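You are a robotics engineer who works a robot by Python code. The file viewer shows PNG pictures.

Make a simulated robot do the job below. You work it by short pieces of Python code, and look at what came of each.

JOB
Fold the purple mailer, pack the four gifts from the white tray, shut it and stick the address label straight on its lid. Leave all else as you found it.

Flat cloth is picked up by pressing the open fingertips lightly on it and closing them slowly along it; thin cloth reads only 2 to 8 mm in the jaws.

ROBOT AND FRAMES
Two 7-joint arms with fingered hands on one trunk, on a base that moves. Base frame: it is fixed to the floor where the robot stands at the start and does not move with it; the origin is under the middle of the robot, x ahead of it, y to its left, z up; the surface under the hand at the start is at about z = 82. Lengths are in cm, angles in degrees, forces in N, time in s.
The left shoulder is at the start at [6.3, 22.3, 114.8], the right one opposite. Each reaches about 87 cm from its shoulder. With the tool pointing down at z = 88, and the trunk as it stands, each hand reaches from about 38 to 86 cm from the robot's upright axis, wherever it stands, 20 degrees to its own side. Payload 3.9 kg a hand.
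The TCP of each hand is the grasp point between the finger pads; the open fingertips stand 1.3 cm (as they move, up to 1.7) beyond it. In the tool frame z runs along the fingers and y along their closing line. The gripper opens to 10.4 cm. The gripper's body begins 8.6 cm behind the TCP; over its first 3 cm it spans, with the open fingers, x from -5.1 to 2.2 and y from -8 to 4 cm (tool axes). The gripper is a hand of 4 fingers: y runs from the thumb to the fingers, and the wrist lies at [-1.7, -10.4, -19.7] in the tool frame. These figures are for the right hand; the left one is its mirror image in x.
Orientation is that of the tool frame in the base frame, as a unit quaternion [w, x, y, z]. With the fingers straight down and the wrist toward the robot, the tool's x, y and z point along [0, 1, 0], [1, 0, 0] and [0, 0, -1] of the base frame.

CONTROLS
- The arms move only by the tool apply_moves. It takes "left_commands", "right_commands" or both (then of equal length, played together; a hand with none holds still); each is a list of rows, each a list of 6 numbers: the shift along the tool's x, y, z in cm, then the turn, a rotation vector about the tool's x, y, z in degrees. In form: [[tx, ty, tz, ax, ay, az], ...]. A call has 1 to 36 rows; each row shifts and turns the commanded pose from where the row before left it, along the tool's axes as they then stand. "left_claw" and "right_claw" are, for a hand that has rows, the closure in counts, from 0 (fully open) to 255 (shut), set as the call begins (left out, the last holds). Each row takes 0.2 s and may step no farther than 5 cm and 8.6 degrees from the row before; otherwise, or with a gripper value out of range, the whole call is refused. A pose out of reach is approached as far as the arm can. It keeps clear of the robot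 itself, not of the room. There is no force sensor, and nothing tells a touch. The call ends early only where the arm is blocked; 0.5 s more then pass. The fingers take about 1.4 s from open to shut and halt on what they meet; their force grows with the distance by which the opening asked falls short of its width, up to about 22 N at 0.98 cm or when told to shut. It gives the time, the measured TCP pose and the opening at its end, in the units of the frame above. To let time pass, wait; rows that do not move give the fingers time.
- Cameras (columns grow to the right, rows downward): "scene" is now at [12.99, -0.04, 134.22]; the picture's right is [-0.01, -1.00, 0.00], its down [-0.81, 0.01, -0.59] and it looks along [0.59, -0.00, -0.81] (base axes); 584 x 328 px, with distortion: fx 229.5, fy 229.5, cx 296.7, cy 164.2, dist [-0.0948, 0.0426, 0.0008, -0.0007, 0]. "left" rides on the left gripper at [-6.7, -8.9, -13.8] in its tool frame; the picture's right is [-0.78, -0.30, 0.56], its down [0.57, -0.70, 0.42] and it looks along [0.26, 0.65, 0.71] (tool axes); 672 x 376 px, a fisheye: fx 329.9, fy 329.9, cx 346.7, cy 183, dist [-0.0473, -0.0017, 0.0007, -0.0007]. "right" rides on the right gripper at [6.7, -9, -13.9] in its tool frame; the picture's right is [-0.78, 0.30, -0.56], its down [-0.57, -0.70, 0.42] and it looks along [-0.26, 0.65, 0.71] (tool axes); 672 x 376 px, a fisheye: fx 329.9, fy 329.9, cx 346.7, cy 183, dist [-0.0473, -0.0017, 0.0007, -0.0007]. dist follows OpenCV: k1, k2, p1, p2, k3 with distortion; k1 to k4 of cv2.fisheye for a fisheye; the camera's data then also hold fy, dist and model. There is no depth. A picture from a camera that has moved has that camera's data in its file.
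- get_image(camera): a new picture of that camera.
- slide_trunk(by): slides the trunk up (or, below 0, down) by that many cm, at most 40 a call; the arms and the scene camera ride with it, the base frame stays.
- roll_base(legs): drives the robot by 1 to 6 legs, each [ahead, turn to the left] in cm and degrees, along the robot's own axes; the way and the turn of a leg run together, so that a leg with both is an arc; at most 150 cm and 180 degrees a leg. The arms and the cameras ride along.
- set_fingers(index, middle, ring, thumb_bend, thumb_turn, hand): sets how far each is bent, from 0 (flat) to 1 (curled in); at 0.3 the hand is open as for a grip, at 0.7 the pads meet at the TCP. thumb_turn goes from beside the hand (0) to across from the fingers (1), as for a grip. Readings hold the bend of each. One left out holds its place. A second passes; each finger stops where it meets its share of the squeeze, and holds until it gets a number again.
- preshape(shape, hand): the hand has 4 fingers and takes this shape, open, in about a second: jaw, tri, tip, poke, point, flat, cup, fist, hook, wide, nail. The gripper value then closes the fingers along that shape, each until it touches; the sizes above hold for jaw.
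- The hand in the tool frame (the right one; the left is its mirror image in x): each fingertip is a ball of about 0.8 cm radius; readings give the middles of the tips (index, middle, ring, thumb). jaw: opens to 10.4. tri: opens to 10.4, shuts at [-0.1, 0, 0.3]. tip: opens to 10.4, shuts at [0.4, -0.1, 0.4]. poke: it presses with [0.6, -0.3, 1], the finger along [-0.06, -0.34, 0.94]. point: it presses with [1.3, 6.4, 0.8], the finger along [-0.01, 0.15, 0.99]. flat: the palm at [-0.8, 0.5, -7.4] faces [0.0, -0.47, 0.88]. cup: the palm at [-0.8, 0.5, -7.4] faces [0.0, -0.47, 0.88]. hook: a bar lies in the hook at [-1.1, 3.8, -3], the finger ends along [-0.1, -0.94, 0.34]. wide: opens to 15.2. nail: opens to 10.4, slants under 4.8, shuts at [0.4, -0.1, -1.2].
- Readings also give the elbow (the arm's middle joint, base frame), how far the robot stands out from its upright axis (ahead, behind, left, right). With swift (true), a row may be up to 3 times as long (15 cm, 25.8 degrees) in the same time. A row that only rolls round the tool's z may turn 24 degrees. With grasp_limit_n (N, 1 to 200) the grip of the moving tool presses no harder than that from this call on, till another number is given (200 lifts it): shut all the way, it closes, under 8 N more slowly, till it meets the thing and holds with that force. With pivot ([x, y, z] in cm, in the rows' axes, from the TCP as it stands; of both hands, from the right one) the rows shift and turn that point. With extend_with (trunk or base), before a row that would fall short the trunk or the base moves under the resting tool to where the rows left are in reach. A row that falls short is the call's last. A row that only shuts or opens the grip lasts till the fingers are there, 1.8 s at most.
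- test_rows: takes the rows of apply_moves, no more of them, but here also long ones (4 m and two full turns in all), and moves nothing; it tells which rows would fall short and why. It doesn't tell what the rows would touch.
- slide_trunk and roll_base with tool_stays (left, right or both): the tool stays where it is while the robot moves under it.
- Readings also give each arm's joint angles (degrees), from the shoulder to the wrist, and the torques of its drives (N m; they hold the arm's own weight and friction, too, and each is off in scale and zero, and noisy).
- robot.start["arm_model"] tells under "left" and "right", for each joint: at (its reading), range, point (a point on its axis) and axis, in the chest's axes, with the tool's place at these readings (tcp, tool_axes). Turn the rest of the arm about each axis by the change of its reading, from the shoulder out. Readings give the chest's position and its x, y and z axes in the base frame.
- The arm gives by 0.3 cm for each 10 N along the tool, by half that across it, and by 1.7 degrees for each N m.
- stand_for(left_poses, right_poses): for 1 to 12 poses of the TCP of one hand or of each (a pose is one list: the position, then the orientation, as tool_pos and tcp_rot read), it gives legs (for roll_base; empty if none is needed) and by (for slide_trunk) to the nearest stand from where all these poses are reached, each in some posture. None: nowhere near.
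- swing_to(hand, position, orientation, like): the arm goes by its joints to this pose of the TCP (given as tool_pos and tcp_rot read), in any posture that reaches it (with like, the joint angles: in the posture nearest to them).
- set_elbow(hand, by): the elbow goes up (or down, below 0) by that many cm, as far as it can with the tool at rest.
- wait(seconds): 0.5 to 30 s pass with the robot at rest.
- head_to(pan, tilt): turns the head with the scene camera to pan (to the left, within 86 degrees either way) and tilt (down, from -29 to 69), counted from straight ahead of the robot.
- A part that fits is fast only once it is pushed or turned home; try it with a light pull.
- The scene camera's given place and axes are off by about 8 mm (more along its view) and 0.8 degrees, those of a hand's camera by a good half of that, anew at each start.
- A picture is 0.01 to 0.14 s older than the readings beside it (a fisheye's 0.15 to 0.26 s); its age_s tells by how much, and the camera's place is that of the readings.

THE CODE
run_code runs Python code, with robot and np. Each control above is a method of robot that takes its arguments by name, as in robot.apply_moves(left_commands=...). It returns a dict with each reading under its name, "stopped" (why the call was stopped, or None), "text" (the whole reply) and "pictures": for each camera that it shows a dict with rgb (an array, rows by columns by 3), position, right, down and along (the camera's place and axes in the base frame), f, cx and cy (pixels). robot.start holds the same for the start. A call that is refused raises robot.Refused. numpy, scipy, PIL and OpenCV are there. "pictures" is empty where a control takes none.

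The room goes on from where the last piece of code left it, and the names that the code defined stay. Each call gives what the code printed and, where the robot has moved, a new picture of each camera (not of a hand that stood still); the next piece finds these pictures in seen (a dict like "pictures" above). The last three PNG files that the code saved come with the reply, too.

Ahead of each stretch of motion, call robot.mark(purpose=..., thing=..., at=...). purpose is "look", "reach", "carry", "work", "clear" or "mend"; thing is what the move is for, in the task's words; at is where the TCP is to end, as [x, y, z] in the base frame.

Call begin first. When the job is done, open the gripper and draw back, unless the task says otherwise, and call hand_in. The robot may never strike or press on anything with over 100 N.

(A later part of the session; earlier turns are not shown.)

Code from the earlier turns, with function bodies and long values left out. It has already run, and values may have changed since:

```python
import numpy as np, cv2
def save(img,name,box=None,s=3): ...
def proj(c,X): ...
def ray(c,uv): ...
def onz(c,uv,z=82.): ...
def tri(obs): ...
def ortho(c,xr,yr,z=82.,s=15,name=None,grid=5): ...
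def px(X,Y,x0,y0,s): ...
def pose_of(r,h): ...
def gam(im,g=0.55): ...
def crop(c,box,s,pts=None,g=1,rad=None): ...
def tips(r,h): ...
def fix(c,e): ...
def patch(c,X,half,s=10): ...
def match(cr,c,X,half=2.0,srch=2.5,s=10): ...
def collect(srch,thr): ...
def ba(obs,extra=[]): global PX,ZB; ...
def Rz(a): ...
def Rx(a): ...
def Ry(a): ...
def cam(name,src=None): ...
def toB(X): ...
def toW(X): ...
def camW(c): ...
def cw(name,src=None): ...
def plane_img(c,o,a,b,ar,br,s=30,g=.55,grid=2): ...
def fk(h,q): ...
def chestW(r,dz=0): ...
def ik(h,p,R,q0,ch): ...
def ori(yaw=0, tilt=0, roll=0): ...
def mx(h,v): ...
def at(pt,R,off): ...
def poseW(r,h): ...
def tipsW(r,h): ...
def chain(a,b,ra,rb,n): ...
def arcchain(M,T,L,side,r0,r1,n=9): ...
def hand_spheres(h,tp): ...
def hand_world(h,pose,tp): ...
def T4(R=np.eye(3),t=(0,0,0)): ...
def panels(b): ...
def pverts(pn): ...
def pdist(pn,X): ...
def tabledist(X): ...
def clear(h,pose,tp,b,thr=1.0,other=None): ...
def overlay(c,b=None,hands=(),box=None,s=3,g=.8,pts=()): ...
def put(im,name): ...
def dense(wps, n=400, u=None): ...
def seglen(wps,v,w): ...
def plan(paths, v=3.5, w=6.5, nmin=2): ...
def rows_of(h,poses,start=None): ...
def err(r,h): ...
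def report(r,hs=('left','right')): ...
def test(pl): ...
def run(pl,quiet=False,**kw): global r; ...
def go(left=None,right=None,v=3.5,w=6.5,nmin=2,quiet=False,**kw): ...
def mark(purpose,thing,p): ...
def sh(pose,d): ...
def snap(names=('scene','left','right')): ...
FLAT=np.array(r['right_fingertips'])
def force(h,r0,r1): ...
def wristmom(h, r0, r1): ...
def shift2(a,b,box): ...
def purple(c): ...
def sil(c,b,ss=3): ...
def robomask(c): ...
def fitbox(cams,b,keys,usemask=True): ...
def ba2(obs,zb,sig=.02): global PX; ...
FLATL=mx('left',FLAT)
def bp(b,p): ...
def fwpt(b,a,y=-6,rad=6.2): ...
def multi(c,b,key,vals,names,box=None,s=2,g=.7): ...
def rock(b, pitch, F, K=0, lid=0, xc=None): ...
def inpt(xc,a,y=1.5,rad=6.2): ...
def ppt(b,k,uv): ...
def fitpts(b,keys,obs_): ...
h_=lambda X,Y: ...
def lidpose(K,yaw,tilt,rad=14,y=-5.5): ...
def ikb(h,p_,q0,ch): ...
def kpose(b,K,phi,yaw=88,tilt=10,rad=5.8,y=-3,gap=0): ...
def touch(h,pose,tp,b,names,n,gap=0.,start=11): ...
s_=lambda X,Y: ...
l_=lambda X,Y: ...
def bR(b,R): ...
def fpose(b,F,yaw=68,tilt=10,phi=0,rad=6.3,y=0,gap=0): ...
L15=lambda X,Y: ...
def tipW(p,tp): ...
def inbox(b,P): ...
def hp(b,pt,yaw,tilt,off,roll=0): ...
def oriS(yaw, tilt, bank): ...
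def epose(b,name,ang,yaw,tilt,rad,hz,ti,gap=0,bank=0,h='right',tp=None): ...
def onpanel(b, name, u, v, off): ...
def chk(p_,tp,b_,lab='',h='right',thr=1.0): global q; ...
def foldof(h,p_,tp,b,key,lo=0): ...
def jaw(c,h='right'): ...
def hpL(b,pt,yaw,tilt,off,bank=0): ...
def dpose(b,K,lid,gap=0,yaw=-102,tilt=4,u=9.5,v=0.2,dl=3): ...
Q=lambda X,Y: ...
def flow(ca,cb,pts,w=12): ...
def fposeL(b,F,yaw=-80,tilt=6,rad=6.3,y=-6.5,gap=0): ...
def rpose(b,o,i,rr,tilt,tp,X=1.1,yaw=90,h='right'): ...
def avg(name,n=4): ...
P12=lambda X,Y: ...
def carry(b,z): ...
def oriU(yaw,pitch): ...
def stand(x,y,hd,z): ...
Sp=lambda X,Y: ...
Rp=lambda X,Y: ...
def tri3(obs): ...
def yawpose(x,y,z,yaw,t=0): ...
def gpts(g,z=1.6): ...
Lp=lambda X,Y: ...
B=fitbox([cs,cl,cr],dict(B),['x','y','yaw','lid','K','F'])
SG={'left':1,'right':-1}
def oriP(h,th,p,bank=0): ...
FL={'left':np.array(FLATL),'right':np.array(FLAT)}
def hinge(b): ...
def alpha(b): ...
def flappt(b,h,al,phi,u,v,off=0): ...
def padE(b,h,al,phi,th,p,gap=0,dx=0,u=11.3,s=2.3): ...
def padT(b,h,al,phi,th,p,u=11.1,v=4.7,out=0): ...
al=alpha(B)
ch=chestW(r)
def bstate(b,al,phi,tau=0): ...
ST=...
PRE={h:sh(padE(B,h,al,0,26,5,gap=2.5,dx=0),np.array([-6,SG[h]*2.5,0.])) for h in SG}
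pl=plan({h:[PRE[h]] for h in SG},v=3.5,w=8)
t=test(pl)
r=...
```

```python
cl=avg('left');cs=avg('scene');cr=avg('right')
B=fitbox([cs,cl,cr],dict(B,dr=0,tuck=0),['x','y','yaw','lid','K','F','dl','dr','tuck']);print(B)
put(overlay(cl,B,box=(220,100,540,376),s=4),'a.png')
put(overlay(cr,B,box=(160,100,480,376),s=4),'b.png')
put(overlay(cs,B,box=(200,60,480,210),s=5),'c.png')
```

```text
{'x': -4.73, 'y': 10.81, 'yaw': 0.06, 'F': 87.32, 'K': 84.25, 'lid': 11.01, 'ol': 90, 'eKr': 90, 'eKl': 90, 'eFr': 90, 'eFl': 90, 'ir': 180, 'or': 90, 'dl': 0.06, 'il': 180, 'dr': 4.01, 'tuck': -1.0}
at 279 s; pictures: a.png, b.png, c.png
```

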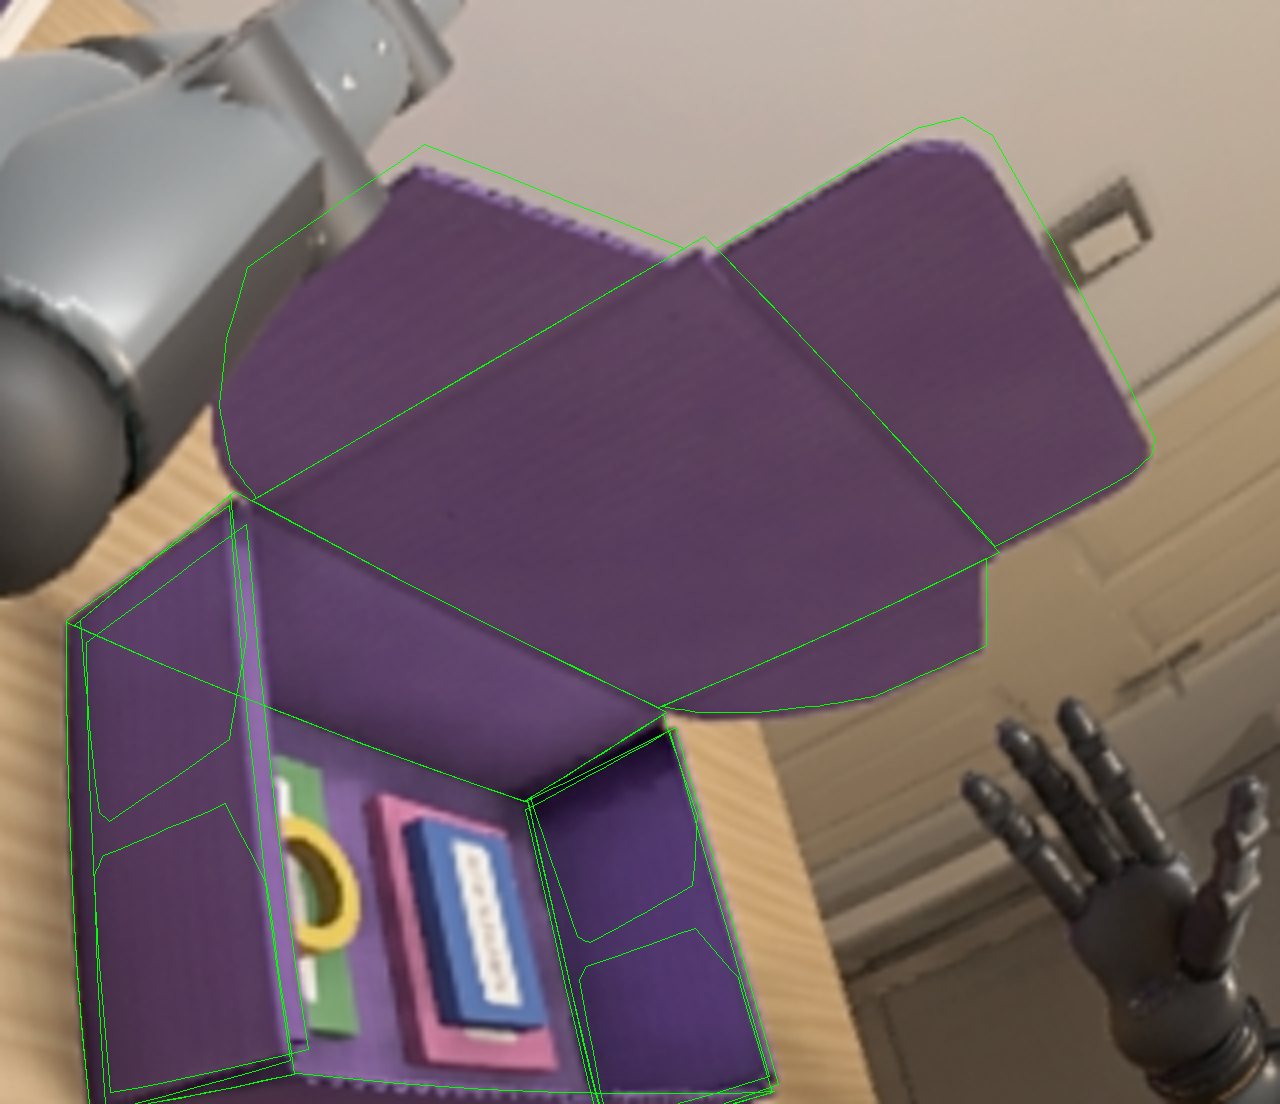

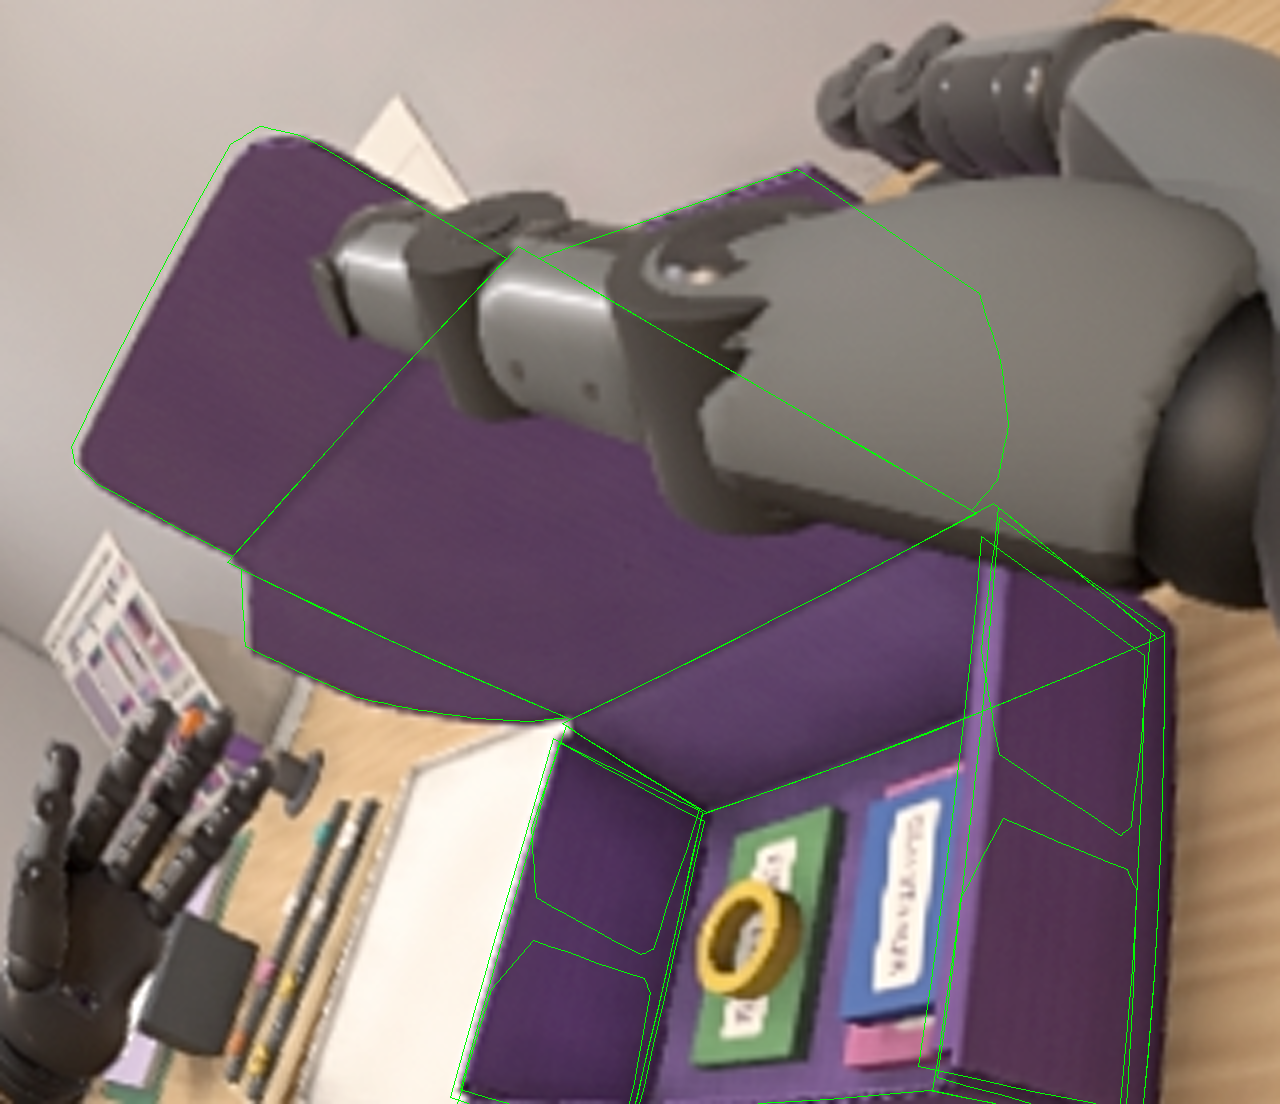

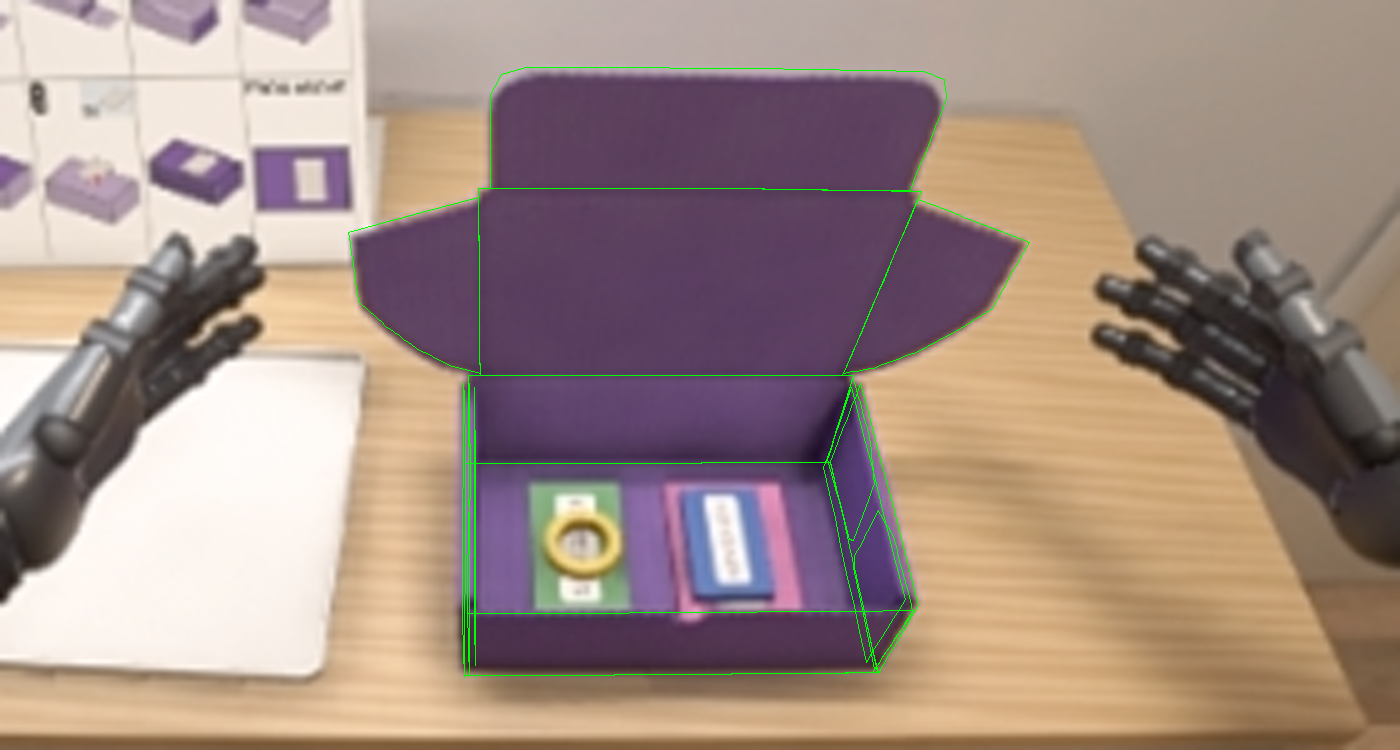

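```python
a=tri3([(cl,px(417,166,220,100,4)),(cr,px(250,650,160,100,4)),(cs,px(352,236,200,60,5))])
b_=tri3([(cl,px(985,647,220,100,4)),(cr,px(808,166,160,100,4)),(cs,px(1026,243,200,60,5))])
print(a,b_)
print(bp(B,flappt(B,'left',alpha(B),0,12.5,6.9)),bp(B,flappt(B,'right',alpha(B),0,12.5,6.9)))
gi=robot.get_image(camera='right');print([k for k in gi]);print(gi['text'][:1500])
```

```text
(array([ 2.77041882, 28.91940556, 20.11087212]), [0.15, 0.04, 0.11]) (array([ 2.53122456, -7.52946385, 20.21226106]), [0.11, 0.09, 0.13])
[ 2.89637506 29.11799636 20.42761307] [ 2.93470248 -7.48198357 20.42761307]
['stopped', 'text', 'taken', 'pictures']
taken
at 279 s; pictures: none, as the robot has not moved
```

```python
B=dict(B,y=10.72,lid=12.2,yaw=-0.2,dl=0,dr=0,tuck=0);al=alpha(B);print(al)
W0={h:padE(B,h,al,0,28,5,gap=.7,dx=1.1,u=11.0) for h in SG}
mid={h:sh(padE(B,h,al,0,27,5,gap=1.6,dx=0,u=11.0),np.array([-1.0,SG[h]*.9,0.])) for h in SG}
pl=plan({h:[mid[h],W0[h]] for h in SG},v=2,w=6)
for h in SG:print(h,[clear(h,p_,FL[h],B,1.5) for p_ in pl[h]])
mark('reach','purple mailer dust flaps',W0['left'][0])
r=run(pl)
for h in SG:print(h,r[h+'_fingertips'])
cl=avg('left');cs=avg('scene');cr=avg('right')
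put(overlay(cl,B,box=(200,40,500,300),s=4),'a.png')
put(overlay(cr,B,box=(190,40,490,300),s=4),'b.png')
put(overlay(cs,B,box=(200,60,480,210),s=5),'c.png')
```

```text
83.55
left [[], [], [], [], ['dl-middle 1.2']]
right [[], [], [], [], ['dr-middle 1.2']]
left tcp [-3.28 26.99 20.58] err [ 0.11 -0.1   0.07] [-0.2  0.   0.3] w 0.03 bend [0.01, 0.01, 0.0, 0.7, 0.0]
   tips [[5.83, 29.46, 21.6], [7.01, 29.51, 18.78], [5.98, 30.04, 16.07], [2.26, 31.8, 24.36]]
   q [9.1, 54.2, -38.2, 121.6, 44.3, -3.4, 94.4] tq [10.32, 6.48, 8.08, 5.92, -1.12, 0.93, -0.12] elb [-43.  67.  23.]
right tcp [-3.48 -5.63 20.79] err [0.03 0.04 0.28] [-0.  -0.1 -0.2] w 9.59 bend [0.0, 0.0, 0.0, 0.7, 0.01]
   tips [[5.94, -8.56, 21.81], [6.83, -8.38, 19.05], [5.67, -8.69, 16.29], [2.15, -10.4, 24.61]]
   q [-4.2, 34.1, 18.0, 106.2, 108.8, -60.6, 27.2] tq [8.12, 10.59, 7.63, 7.54, 0.59, 0.82, -0.1] elb [-49. -17.  17.]
left [[-1.63, 9.14, -2.02], [1.09, 10.53, -1.89], [3.89, 9.74, -2.36], [-4.01, 5.5, -4.66]]
right [[1.61, 9.49, -2.41], [-1.06, 10.56, -2.06], [-3.91, 9.63, -2.31], [4.04, 5.62, -4.6]]
at 280 s; pictures: scene, right, left, a.png, b.png, c.png
```

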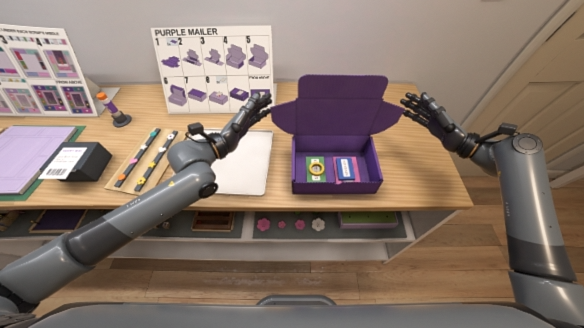

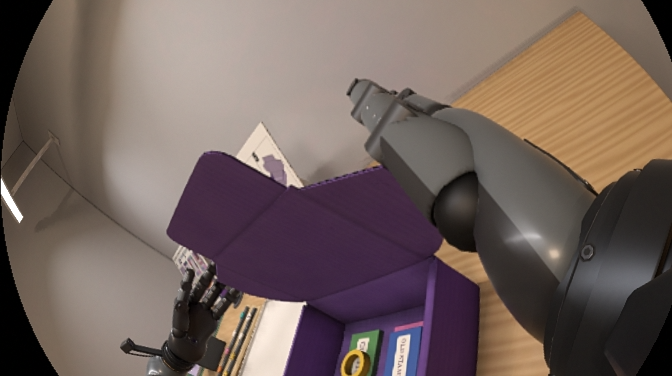

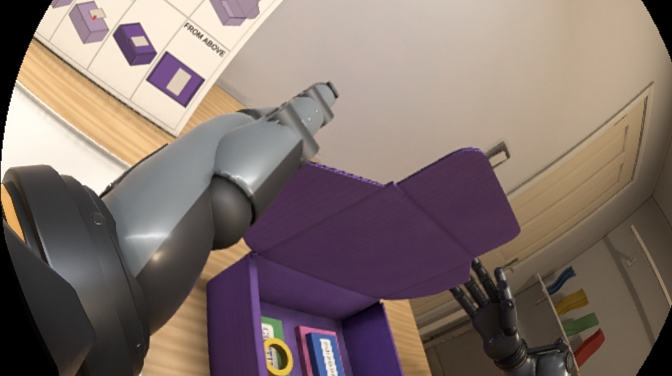

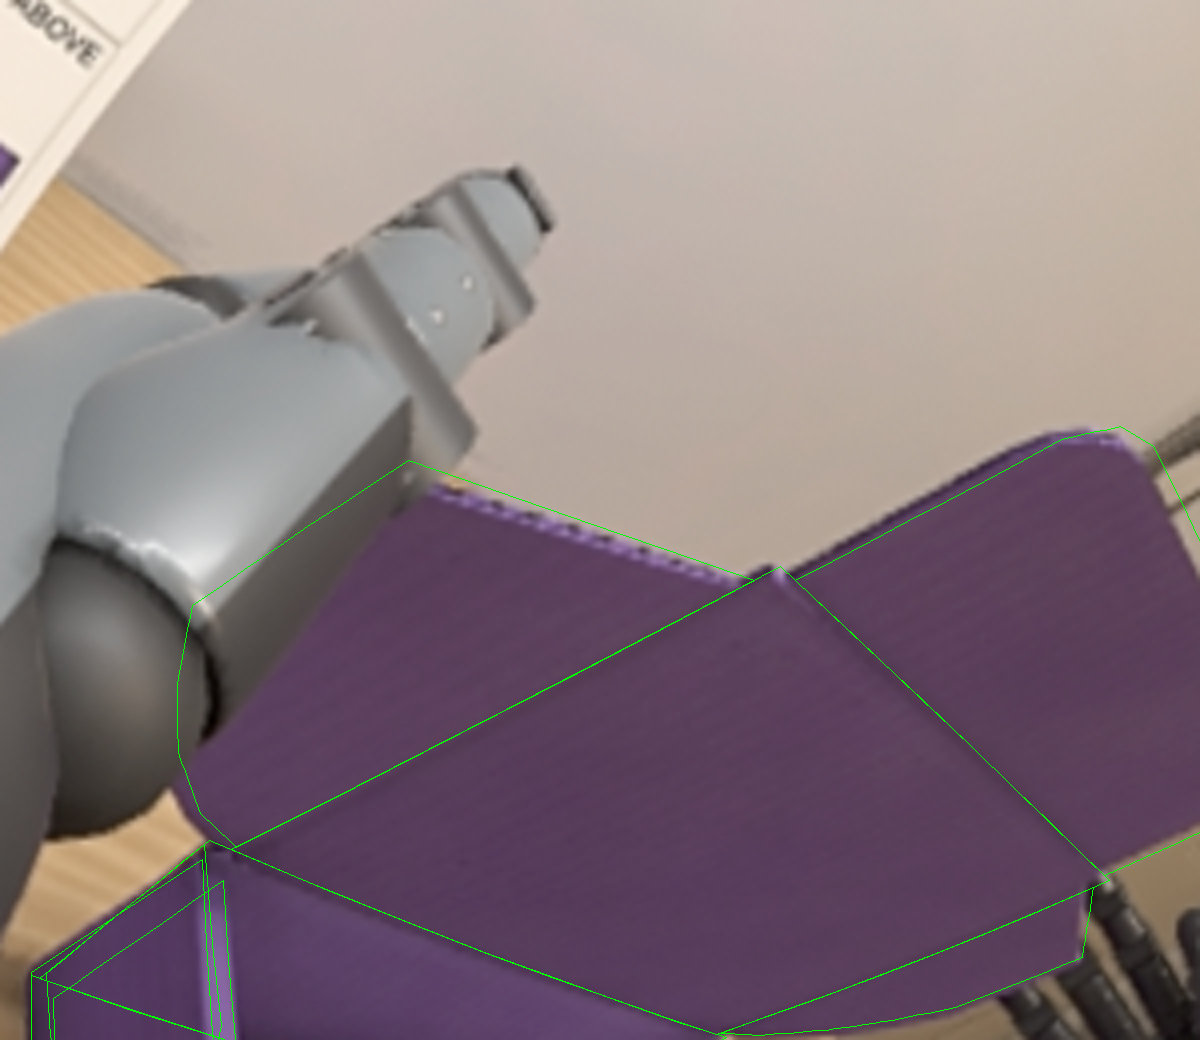

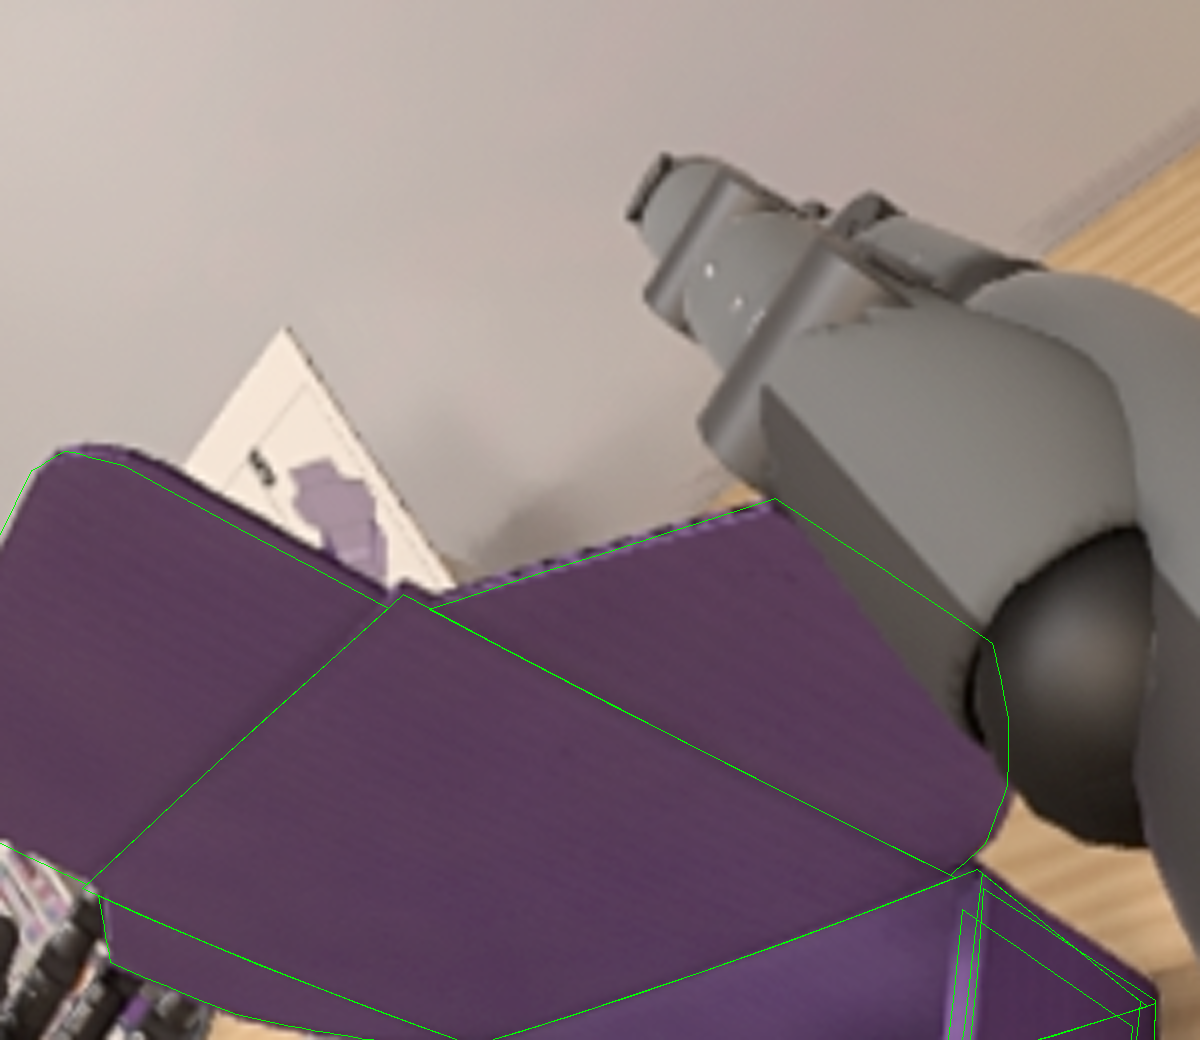

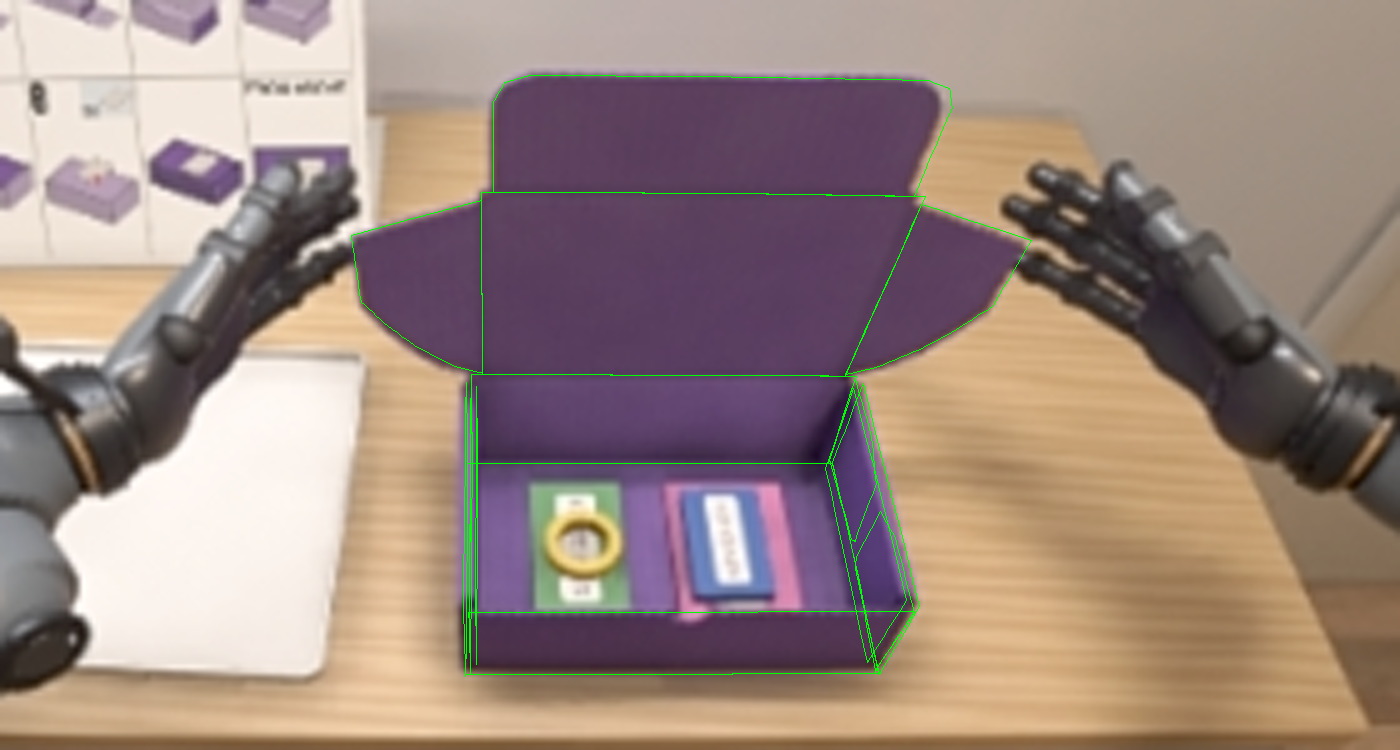

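```python
FL={h:np.array(r[h+'_fingertips']) for h in SG}
S1=[(0,28,.2,.7),(12,28,-.1,0),(28,28,-.1,0),(45,27,-.1,0)]
pl=plan({h:[padE(B,h,al-1.0*(s[0]>0),s[0],s[1],5,gap=s[2],dx=s[3],u=10.95) for s in S1] for h in SG},v=0.9,w=4)
for h in SG:print(h,[np.round(inbox(B,tipW(p_,FL[h])[1])[0],1).tolist() for p_ in pl[h]])
mark('work','purple mailer dust flaps',pl['left'][-1][0])
r=run(pl)
cl=avg('left');cs=avg('scene');cr=avg('right')
B1=fitbox([cs,cl,cr],bstate(B,al,45),['x','y','yaw','lid','dl','dr']);print(B1)
put(overlay(cl,B1,box=(200,60,560,376),s=3),'a.png')
put(overlay(cr,B1,box=(130,60,490,376),s=3),'b.png')
put(overlay(cs,B1,box=(200,60,480,210),s=5),'c.png')
```

```text
left [[11.3, 18.6, 18.7], [10.7, 18.1, 18.7], [9.9, 18.0, 18.6], [9.1, 17.9, 18.5], [8.2, 17.7, 18.4], [7.4, 17.4, 18.3], [6.6, 17.1, 18.2], [5.9, 16.7, 18.1], [5.2, 16.2, 18.0], [4.9, 15.9, 18.0]]
right [[11.3, -18.7, 18.7], [10.7, -18.1, 18.7], [9.9, -18.0, 18.6], [9.0, -17.9, 18.5], [8.2, -17.7, 18.4], [7.4, -17.4, 18.3], [6.6, -17.1, 18.2], [5.9, -16.7, 18.1], [5.2, -16.2, 18.0], [4.9, -15.9, 18.0]]
left tcp [-9.87 24.24 19.83] err [0.16 0.29 0.04] [ 0.7 -0.2  0.9] w 0.03 bend [0.01, 0.01, 0.0, 0.7, 0.0]
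   tips [[-0.71, 26.97, 20.89], [0.36, 27.07, 18.12], [-0.48, 28.02, 15.39], [-4.48, 29.14, 23.71]]
   q [-6.8, 43.1, -33.8, 131.4, 31.4, -12.2, 90.2] tq [7.16, 3.31, 2.57, 9.29, -0.63, 0.96, 0.0] elb [-51.  63.  18.]
right tcp [-10.12  -2.7   19.64] err [ 0.02 -0.39 -0.12] [-0.6 -0.2 -0.9] w 9.59 bend [0.0, 0.0, 0.0, 0.7, 0.01]
   tips [[-0.79, -5.89, 20.7], [0.05, -5.67, 17.87], [-0.97, -6.36, 15.23], [-4.65, -7.59, 23.52]]
   q [-18.7, 29.8, 19.2, 121.7, 106.7, -56.5, 27.7] tq [4.99, 6.95, 3.27, 9.18, 1.33, -0.7, -0.07] elb [-57. -15.  17.]
{'x': -7.39, 'y': 11.11, 'yaw': 4.97, 'F': 87.32, 'K': 84.25, 'lid': 17.66, 'ol': 90, 'eKr': 90, 'eKl': 90, 'eFr': 90, 'eFl': 90, 'ir': 180, 'or': 90, 'dl': 28.15, 'il': 180, 'dr': 33.29, 'tuck': 0}
at 284 s; pictures: scene, right, left, a.png, b.png, c.png
```

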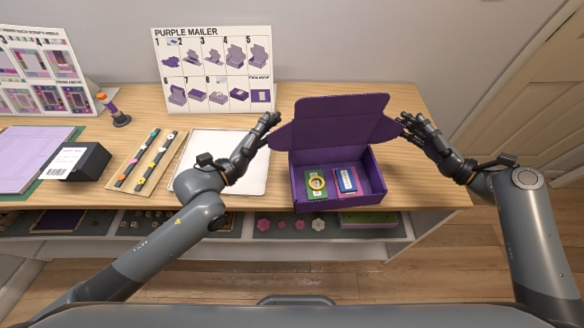

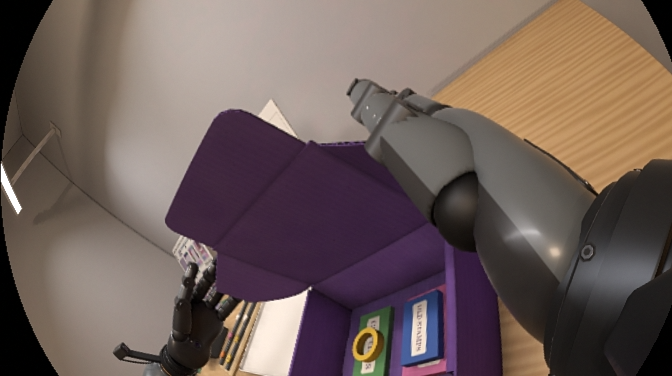

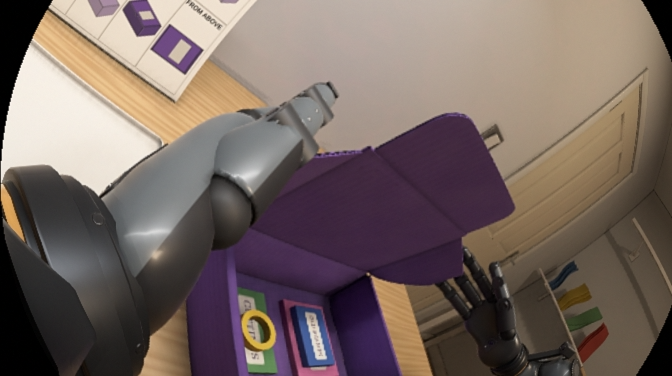

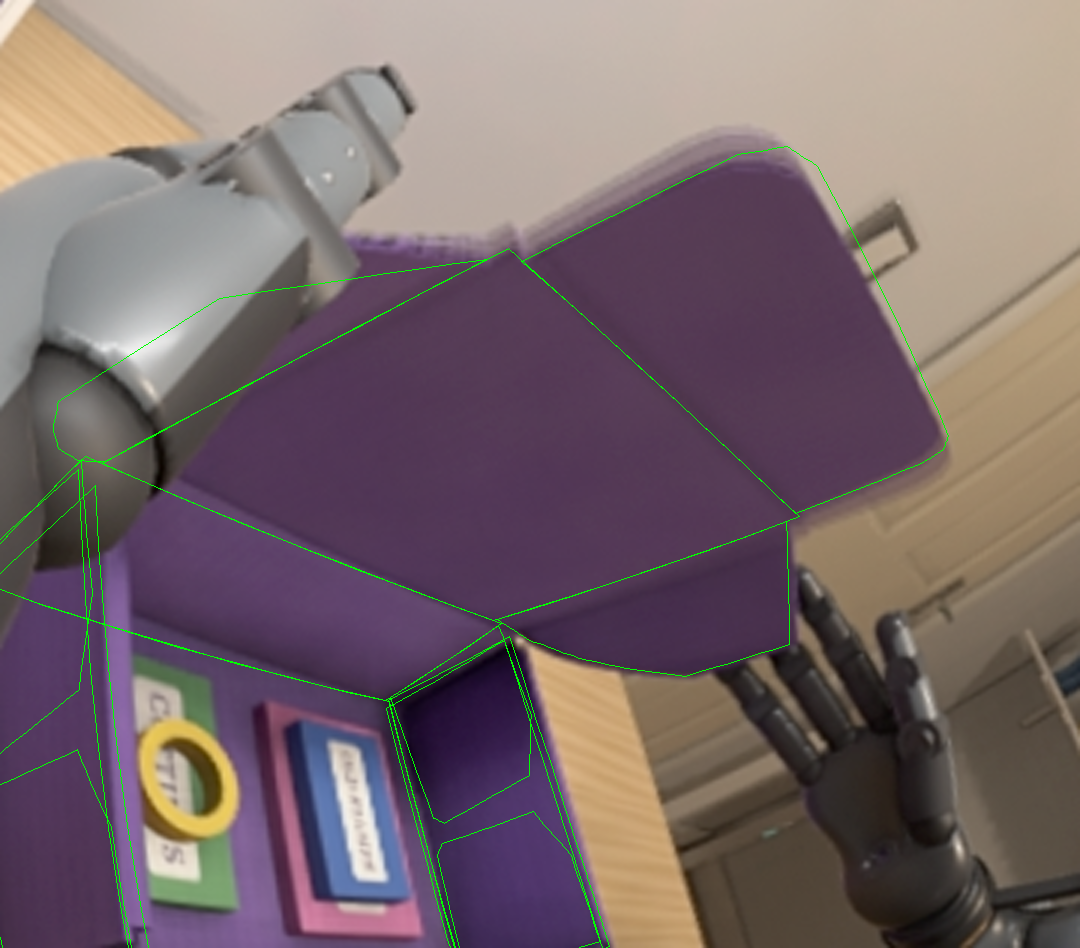

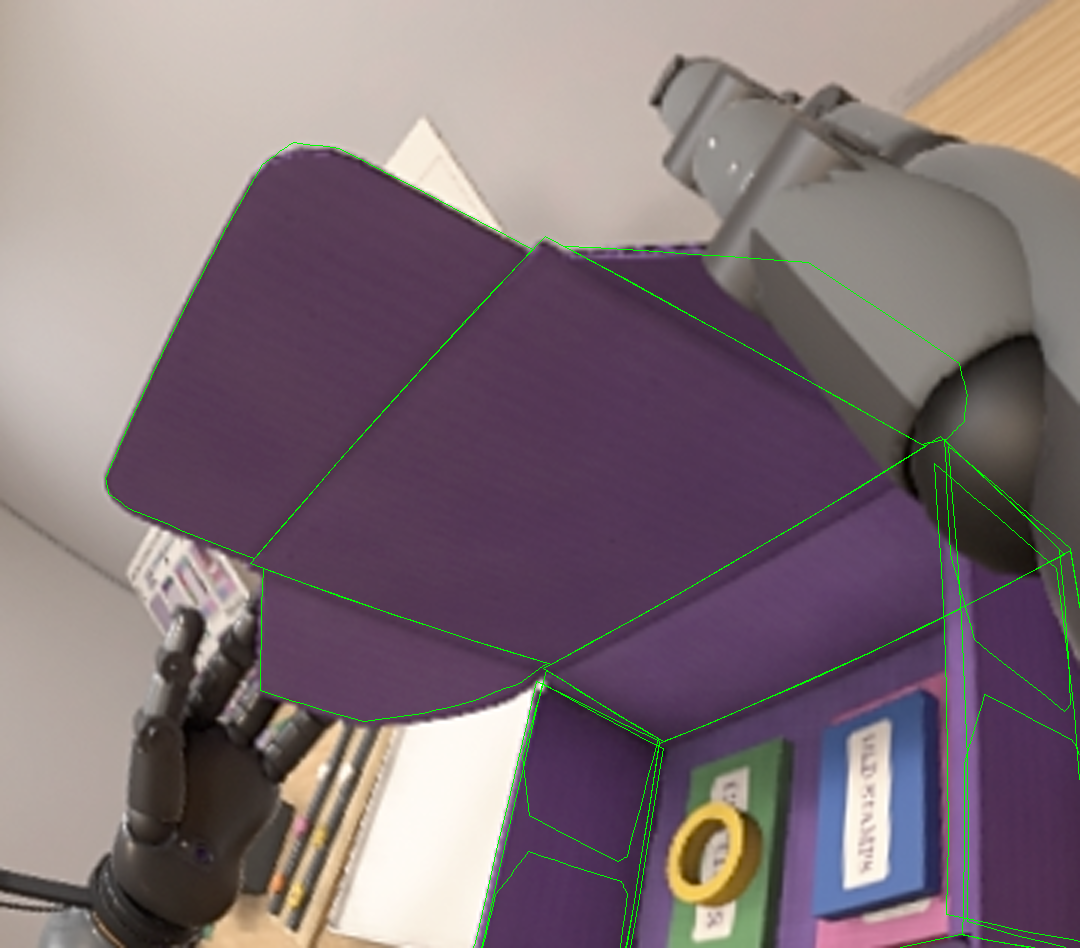

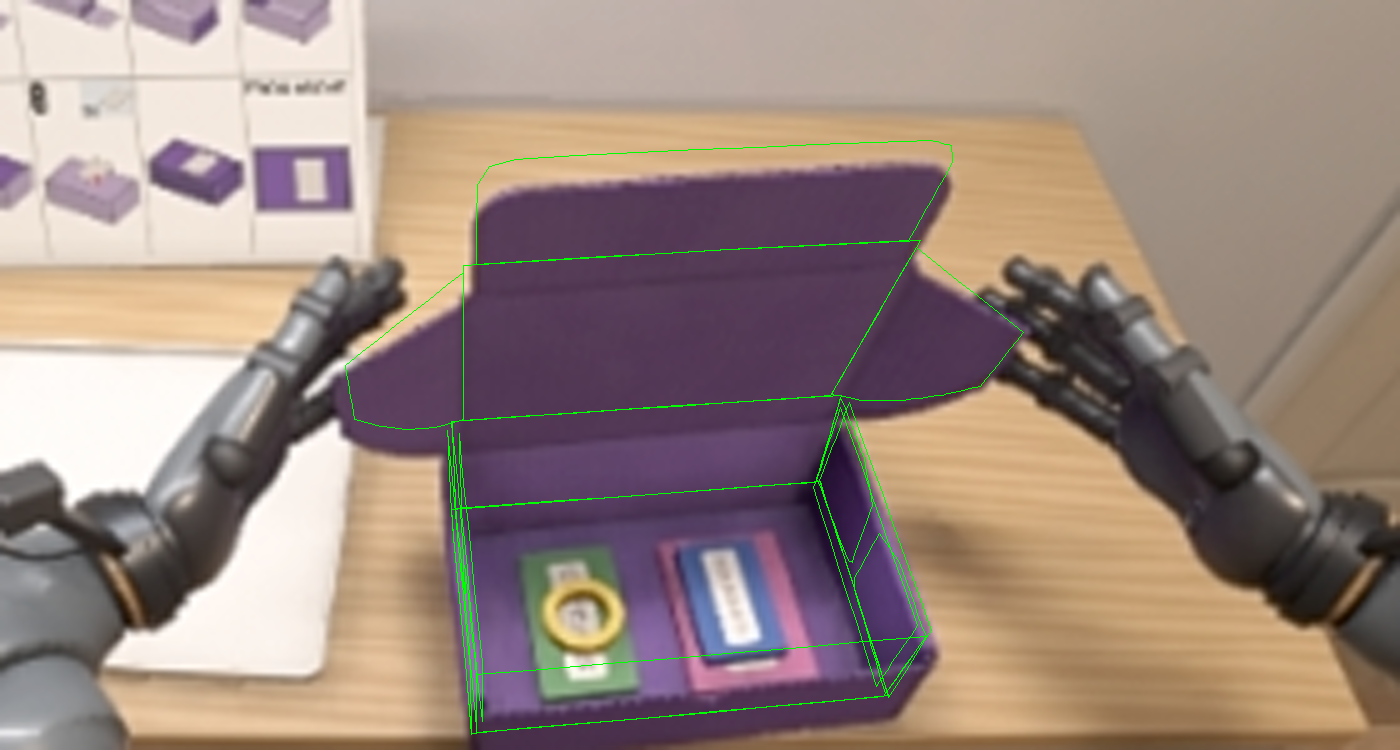

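```python
C=snap(['scene','left','right']);cs,cl,cr=C['scene'],C['left'],C['right']
B1=fitbox([cs,cl,cr],dict(B1,x=-9.5),['x','y','yaw','lid','dl','dr']);print(B1)
put(overlay(cl,B1,box=(200,60,560,376),s=3),'a.png')
put(overlay(cr,B1,box=(130,60,490,376),s=3),'b.png')
put(overlay(cs,B1,box=(200,80,480,240),s=5),'c.png')
```

```text
{'x': -8.18, 'y': 10.85, 'yaw': 4.42, 'F': 87.32, 'K': 84.25, 'lid': 16.99, 'ol': 90, 'eKr': 90, 'eKl': 90, 'eFr': 90, 'eFl': 90, 'ir': 180, 'or': 90, 'dl': 26.4, 'il': 180, 'dr': 25.66, 'tuck': 0}
at 284 s; pictures: a.png, b.png, c.png
```

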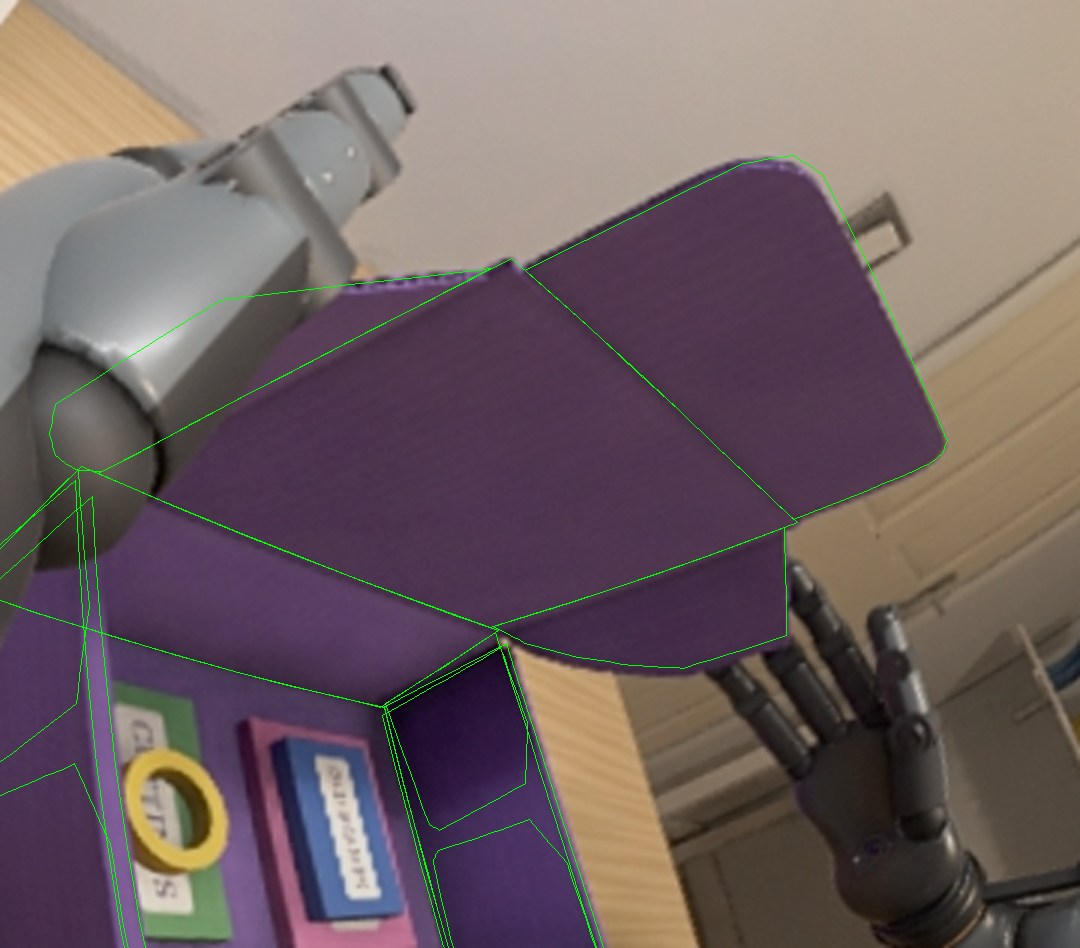

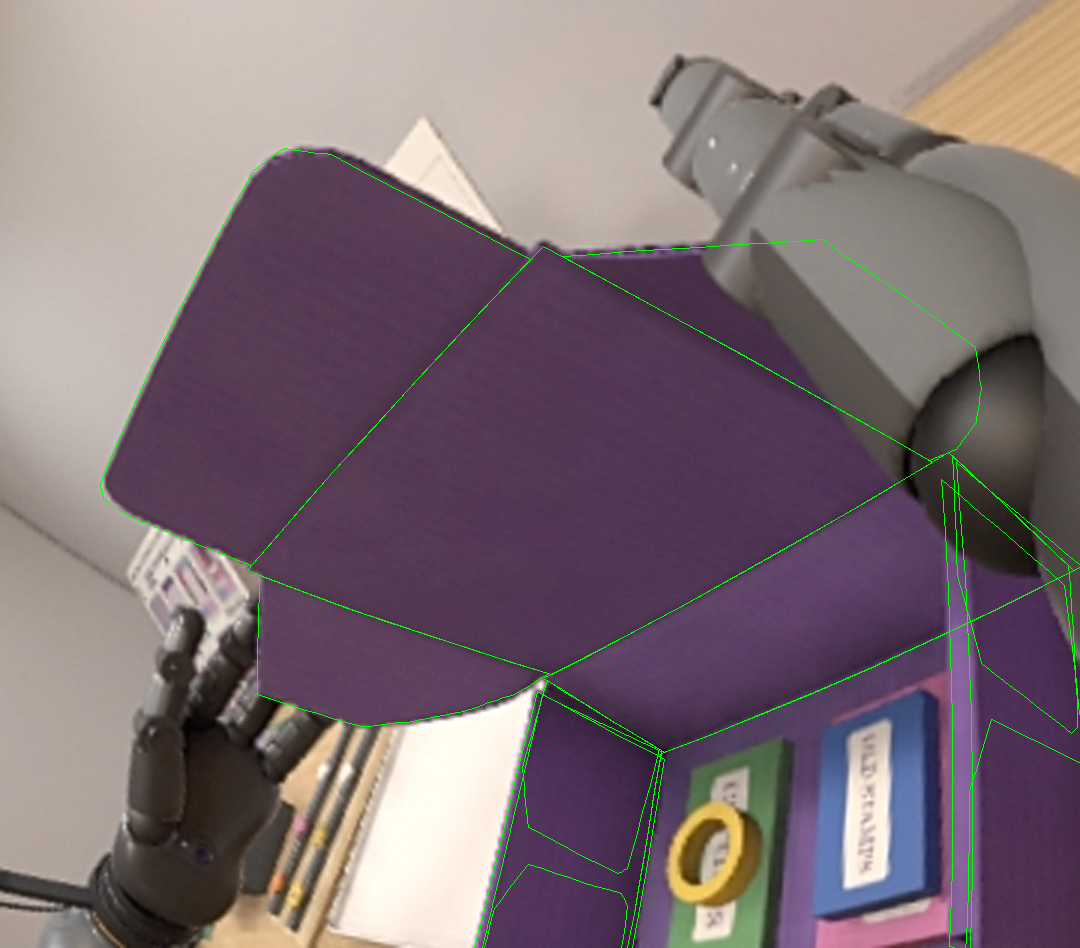

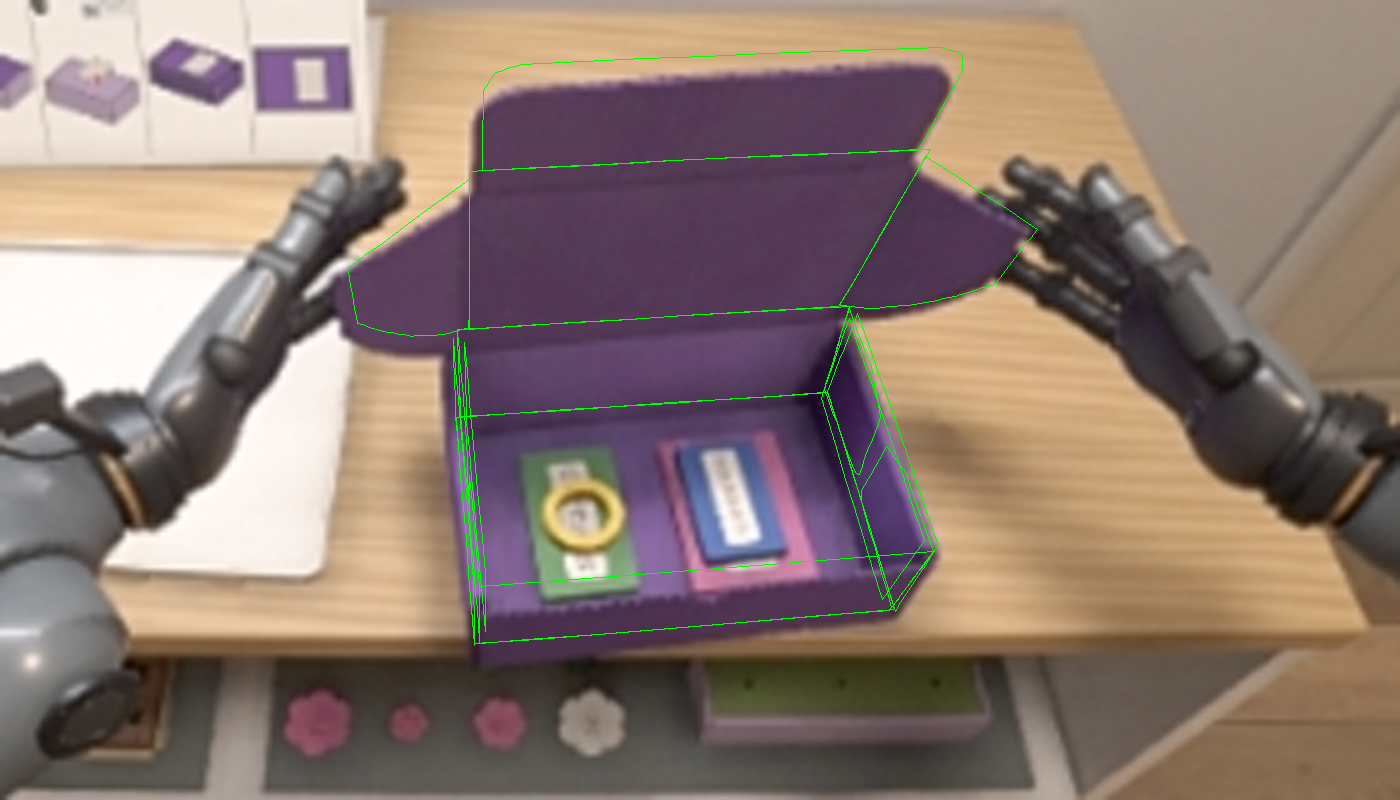

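```python
Lp=lambda X,Y:px(X,Y,200,60,3);Rp=lambda X,Y:px(X,Y,130,60,3);Sp=lambda X,Y:px(X,Y,200,80,5)
for n,l,rr,s in[('hingeL',None,(540,683),(445,352)),('hingeR',(503,643),None,(848,317)),('topL',(512,260),(247,570),(470,197)),('topR',(793,527),(543,243),(917,170)),('floorBL',None,(663,752),(460,437)),('floorBR',(385,707),None,(826,403)),('flapL',None,(260,693),(337,291)),('flapR',(789,635),None,(1023,243))]:
    obs=[(c,f(*p)) for c,f,p in((cl,Lp,l),(cs,Sp,s),(cr,Rp,rr)) if p]
    X,e=tri3(obs);print(n,np.round(X,2),e)
print('front bottom',onz(cs,Sp(477,667),0),onz(cs,Sp(897,618),0),'table edge',onz(cs,Sp(300,636),0),onz(cs,Sp(1100,632),0))
print({k:v for k,v in cs.items() if k!='rgb'})
print(r['text'])
put(crop(cs,(260,130,420,230),8,g=.7),'a.png')
put(crop(cl,(100,150,420,376),4,g=.7),'b.png')
put(crop(cr,(270,150,590,376),4,g=.7),'c.png')
```

```text
hingeL [-0.84 24.28  7.37] [0.6, 0.6]
hingeR [ 0.48 -0.18  8.2 ] [0.07, 0.07]
topL [-3.7  22.63 23.  ] [0.37, 0.77, 0.45]
topR [-1.81  0.18 22.92] [0.16, 0.68, 0.55]
floorBL [-1.73 23.55 -0.23] [0.67, 0.67]
floorBR [ 0.37 -0.77  0.04] [0.38, 0.38]
flapL [-6.38 29.13 19.04] [0.58, 0.58]
flapR [-4.16 -5.36 19.8 ] [0.31, 0.31]
front bottom [-18.51914912  22.43801739   0.        ] [-15.72701238  -2.21791194   0.        ] table edge [-16.58696068  32.64283686   0.        ] [-1.68420826e+01 -1.42862388e+01 -7.10542736e-15]
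{'position': array([-44.65214512,  22.03084452,  60.80547791]), 'right': array([-4.33918569e-03, -9.99990355e-01, -6.79622663e-04]), 'down': array([-0.81609644,  0.00393399, -0.57790235]), 'along': array([ 0.57789945, -0.00195299, -0.81610564]), 'f': 229.5, 'cx': 296.7, 'cy': 164.2, 'fy': 229.5, 'dist': array([-0.0948,  0.0426,  0.0008, -0.0007,  0.    ]), 'model': 'radial', 'age_s': 0.038}
clock: 283.0
left_tool_pos: [46.41, -12.14, 101.88]
left_tcp_rot: [-0.443, -0.521, -0.507, 0.524]
left_gripper_width: 0.03
left_shape: flat
left_bend: [0.01, 0.01, 0.0, 0.7, 0.0]
left_fingertips: [[-1.59, 9.26, -2.04], [1.09, 10.53, -1.89], [3.92, 9.96, -2.74], [-4.01, 5.5, -4.66]]
left_joint angles: [-6.8, 43.1, -33.8, 131.4, 31.4, -12.2, 90.2]
left_joint torques: [7.16, 3.31, 2.57, 9.29, -0.63, 0.96, 0.0]
left_elbow: [13.2, 33.4, 100.41]
right_tool_pos: [41.39, -38.61, 101.69]
right_tcp_rot: [-0.436, 0.593, 0.42, 0.531]
right_gripper_width: 9.59
right_shape: flat
right_bend: [0.0, 0.0, 0.0, 0.7, 0.01]
right_fingertips: [[1.61, 9.49, -2.41], [-1.14, 10.51, -1.95], [-3.88, 9.74, -2.58], [4.04, 5.62, -4.6]]
right_joint angles: [-18.7, 29.8, 19.2, 121.7, 106.7, -56.5, 27.7]
right_joint torques: [4.99, 6.95, 3.27, 9.18, 1.33, -0.7, -0.07]
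right_elbow: [-6.91, -41.92, 98.7]
left joints allow a turn about the tool's z of: [340.0, -170.0]
right joints allow a turn about the tool's z of: [170.0, -130.0]
trunk travel left (down, up): [-68.1, 25.9]
robot x, y, heading: [-0.19, -5.69, -10.4]
stands out: [58.3, 23.7, 48.6, 49.4]
chest position: [-0.06, -5.5, 122.81]
chest axes: [[0.9833, -0.1821, -0.0001], [0.1821, 0.9833, -0.0001], [0.0001, 0.0001, 1.0]]
head pan, tilt: [0.1, 54.0]
at 284 s; pictures: a.png, b.png, c.png
```

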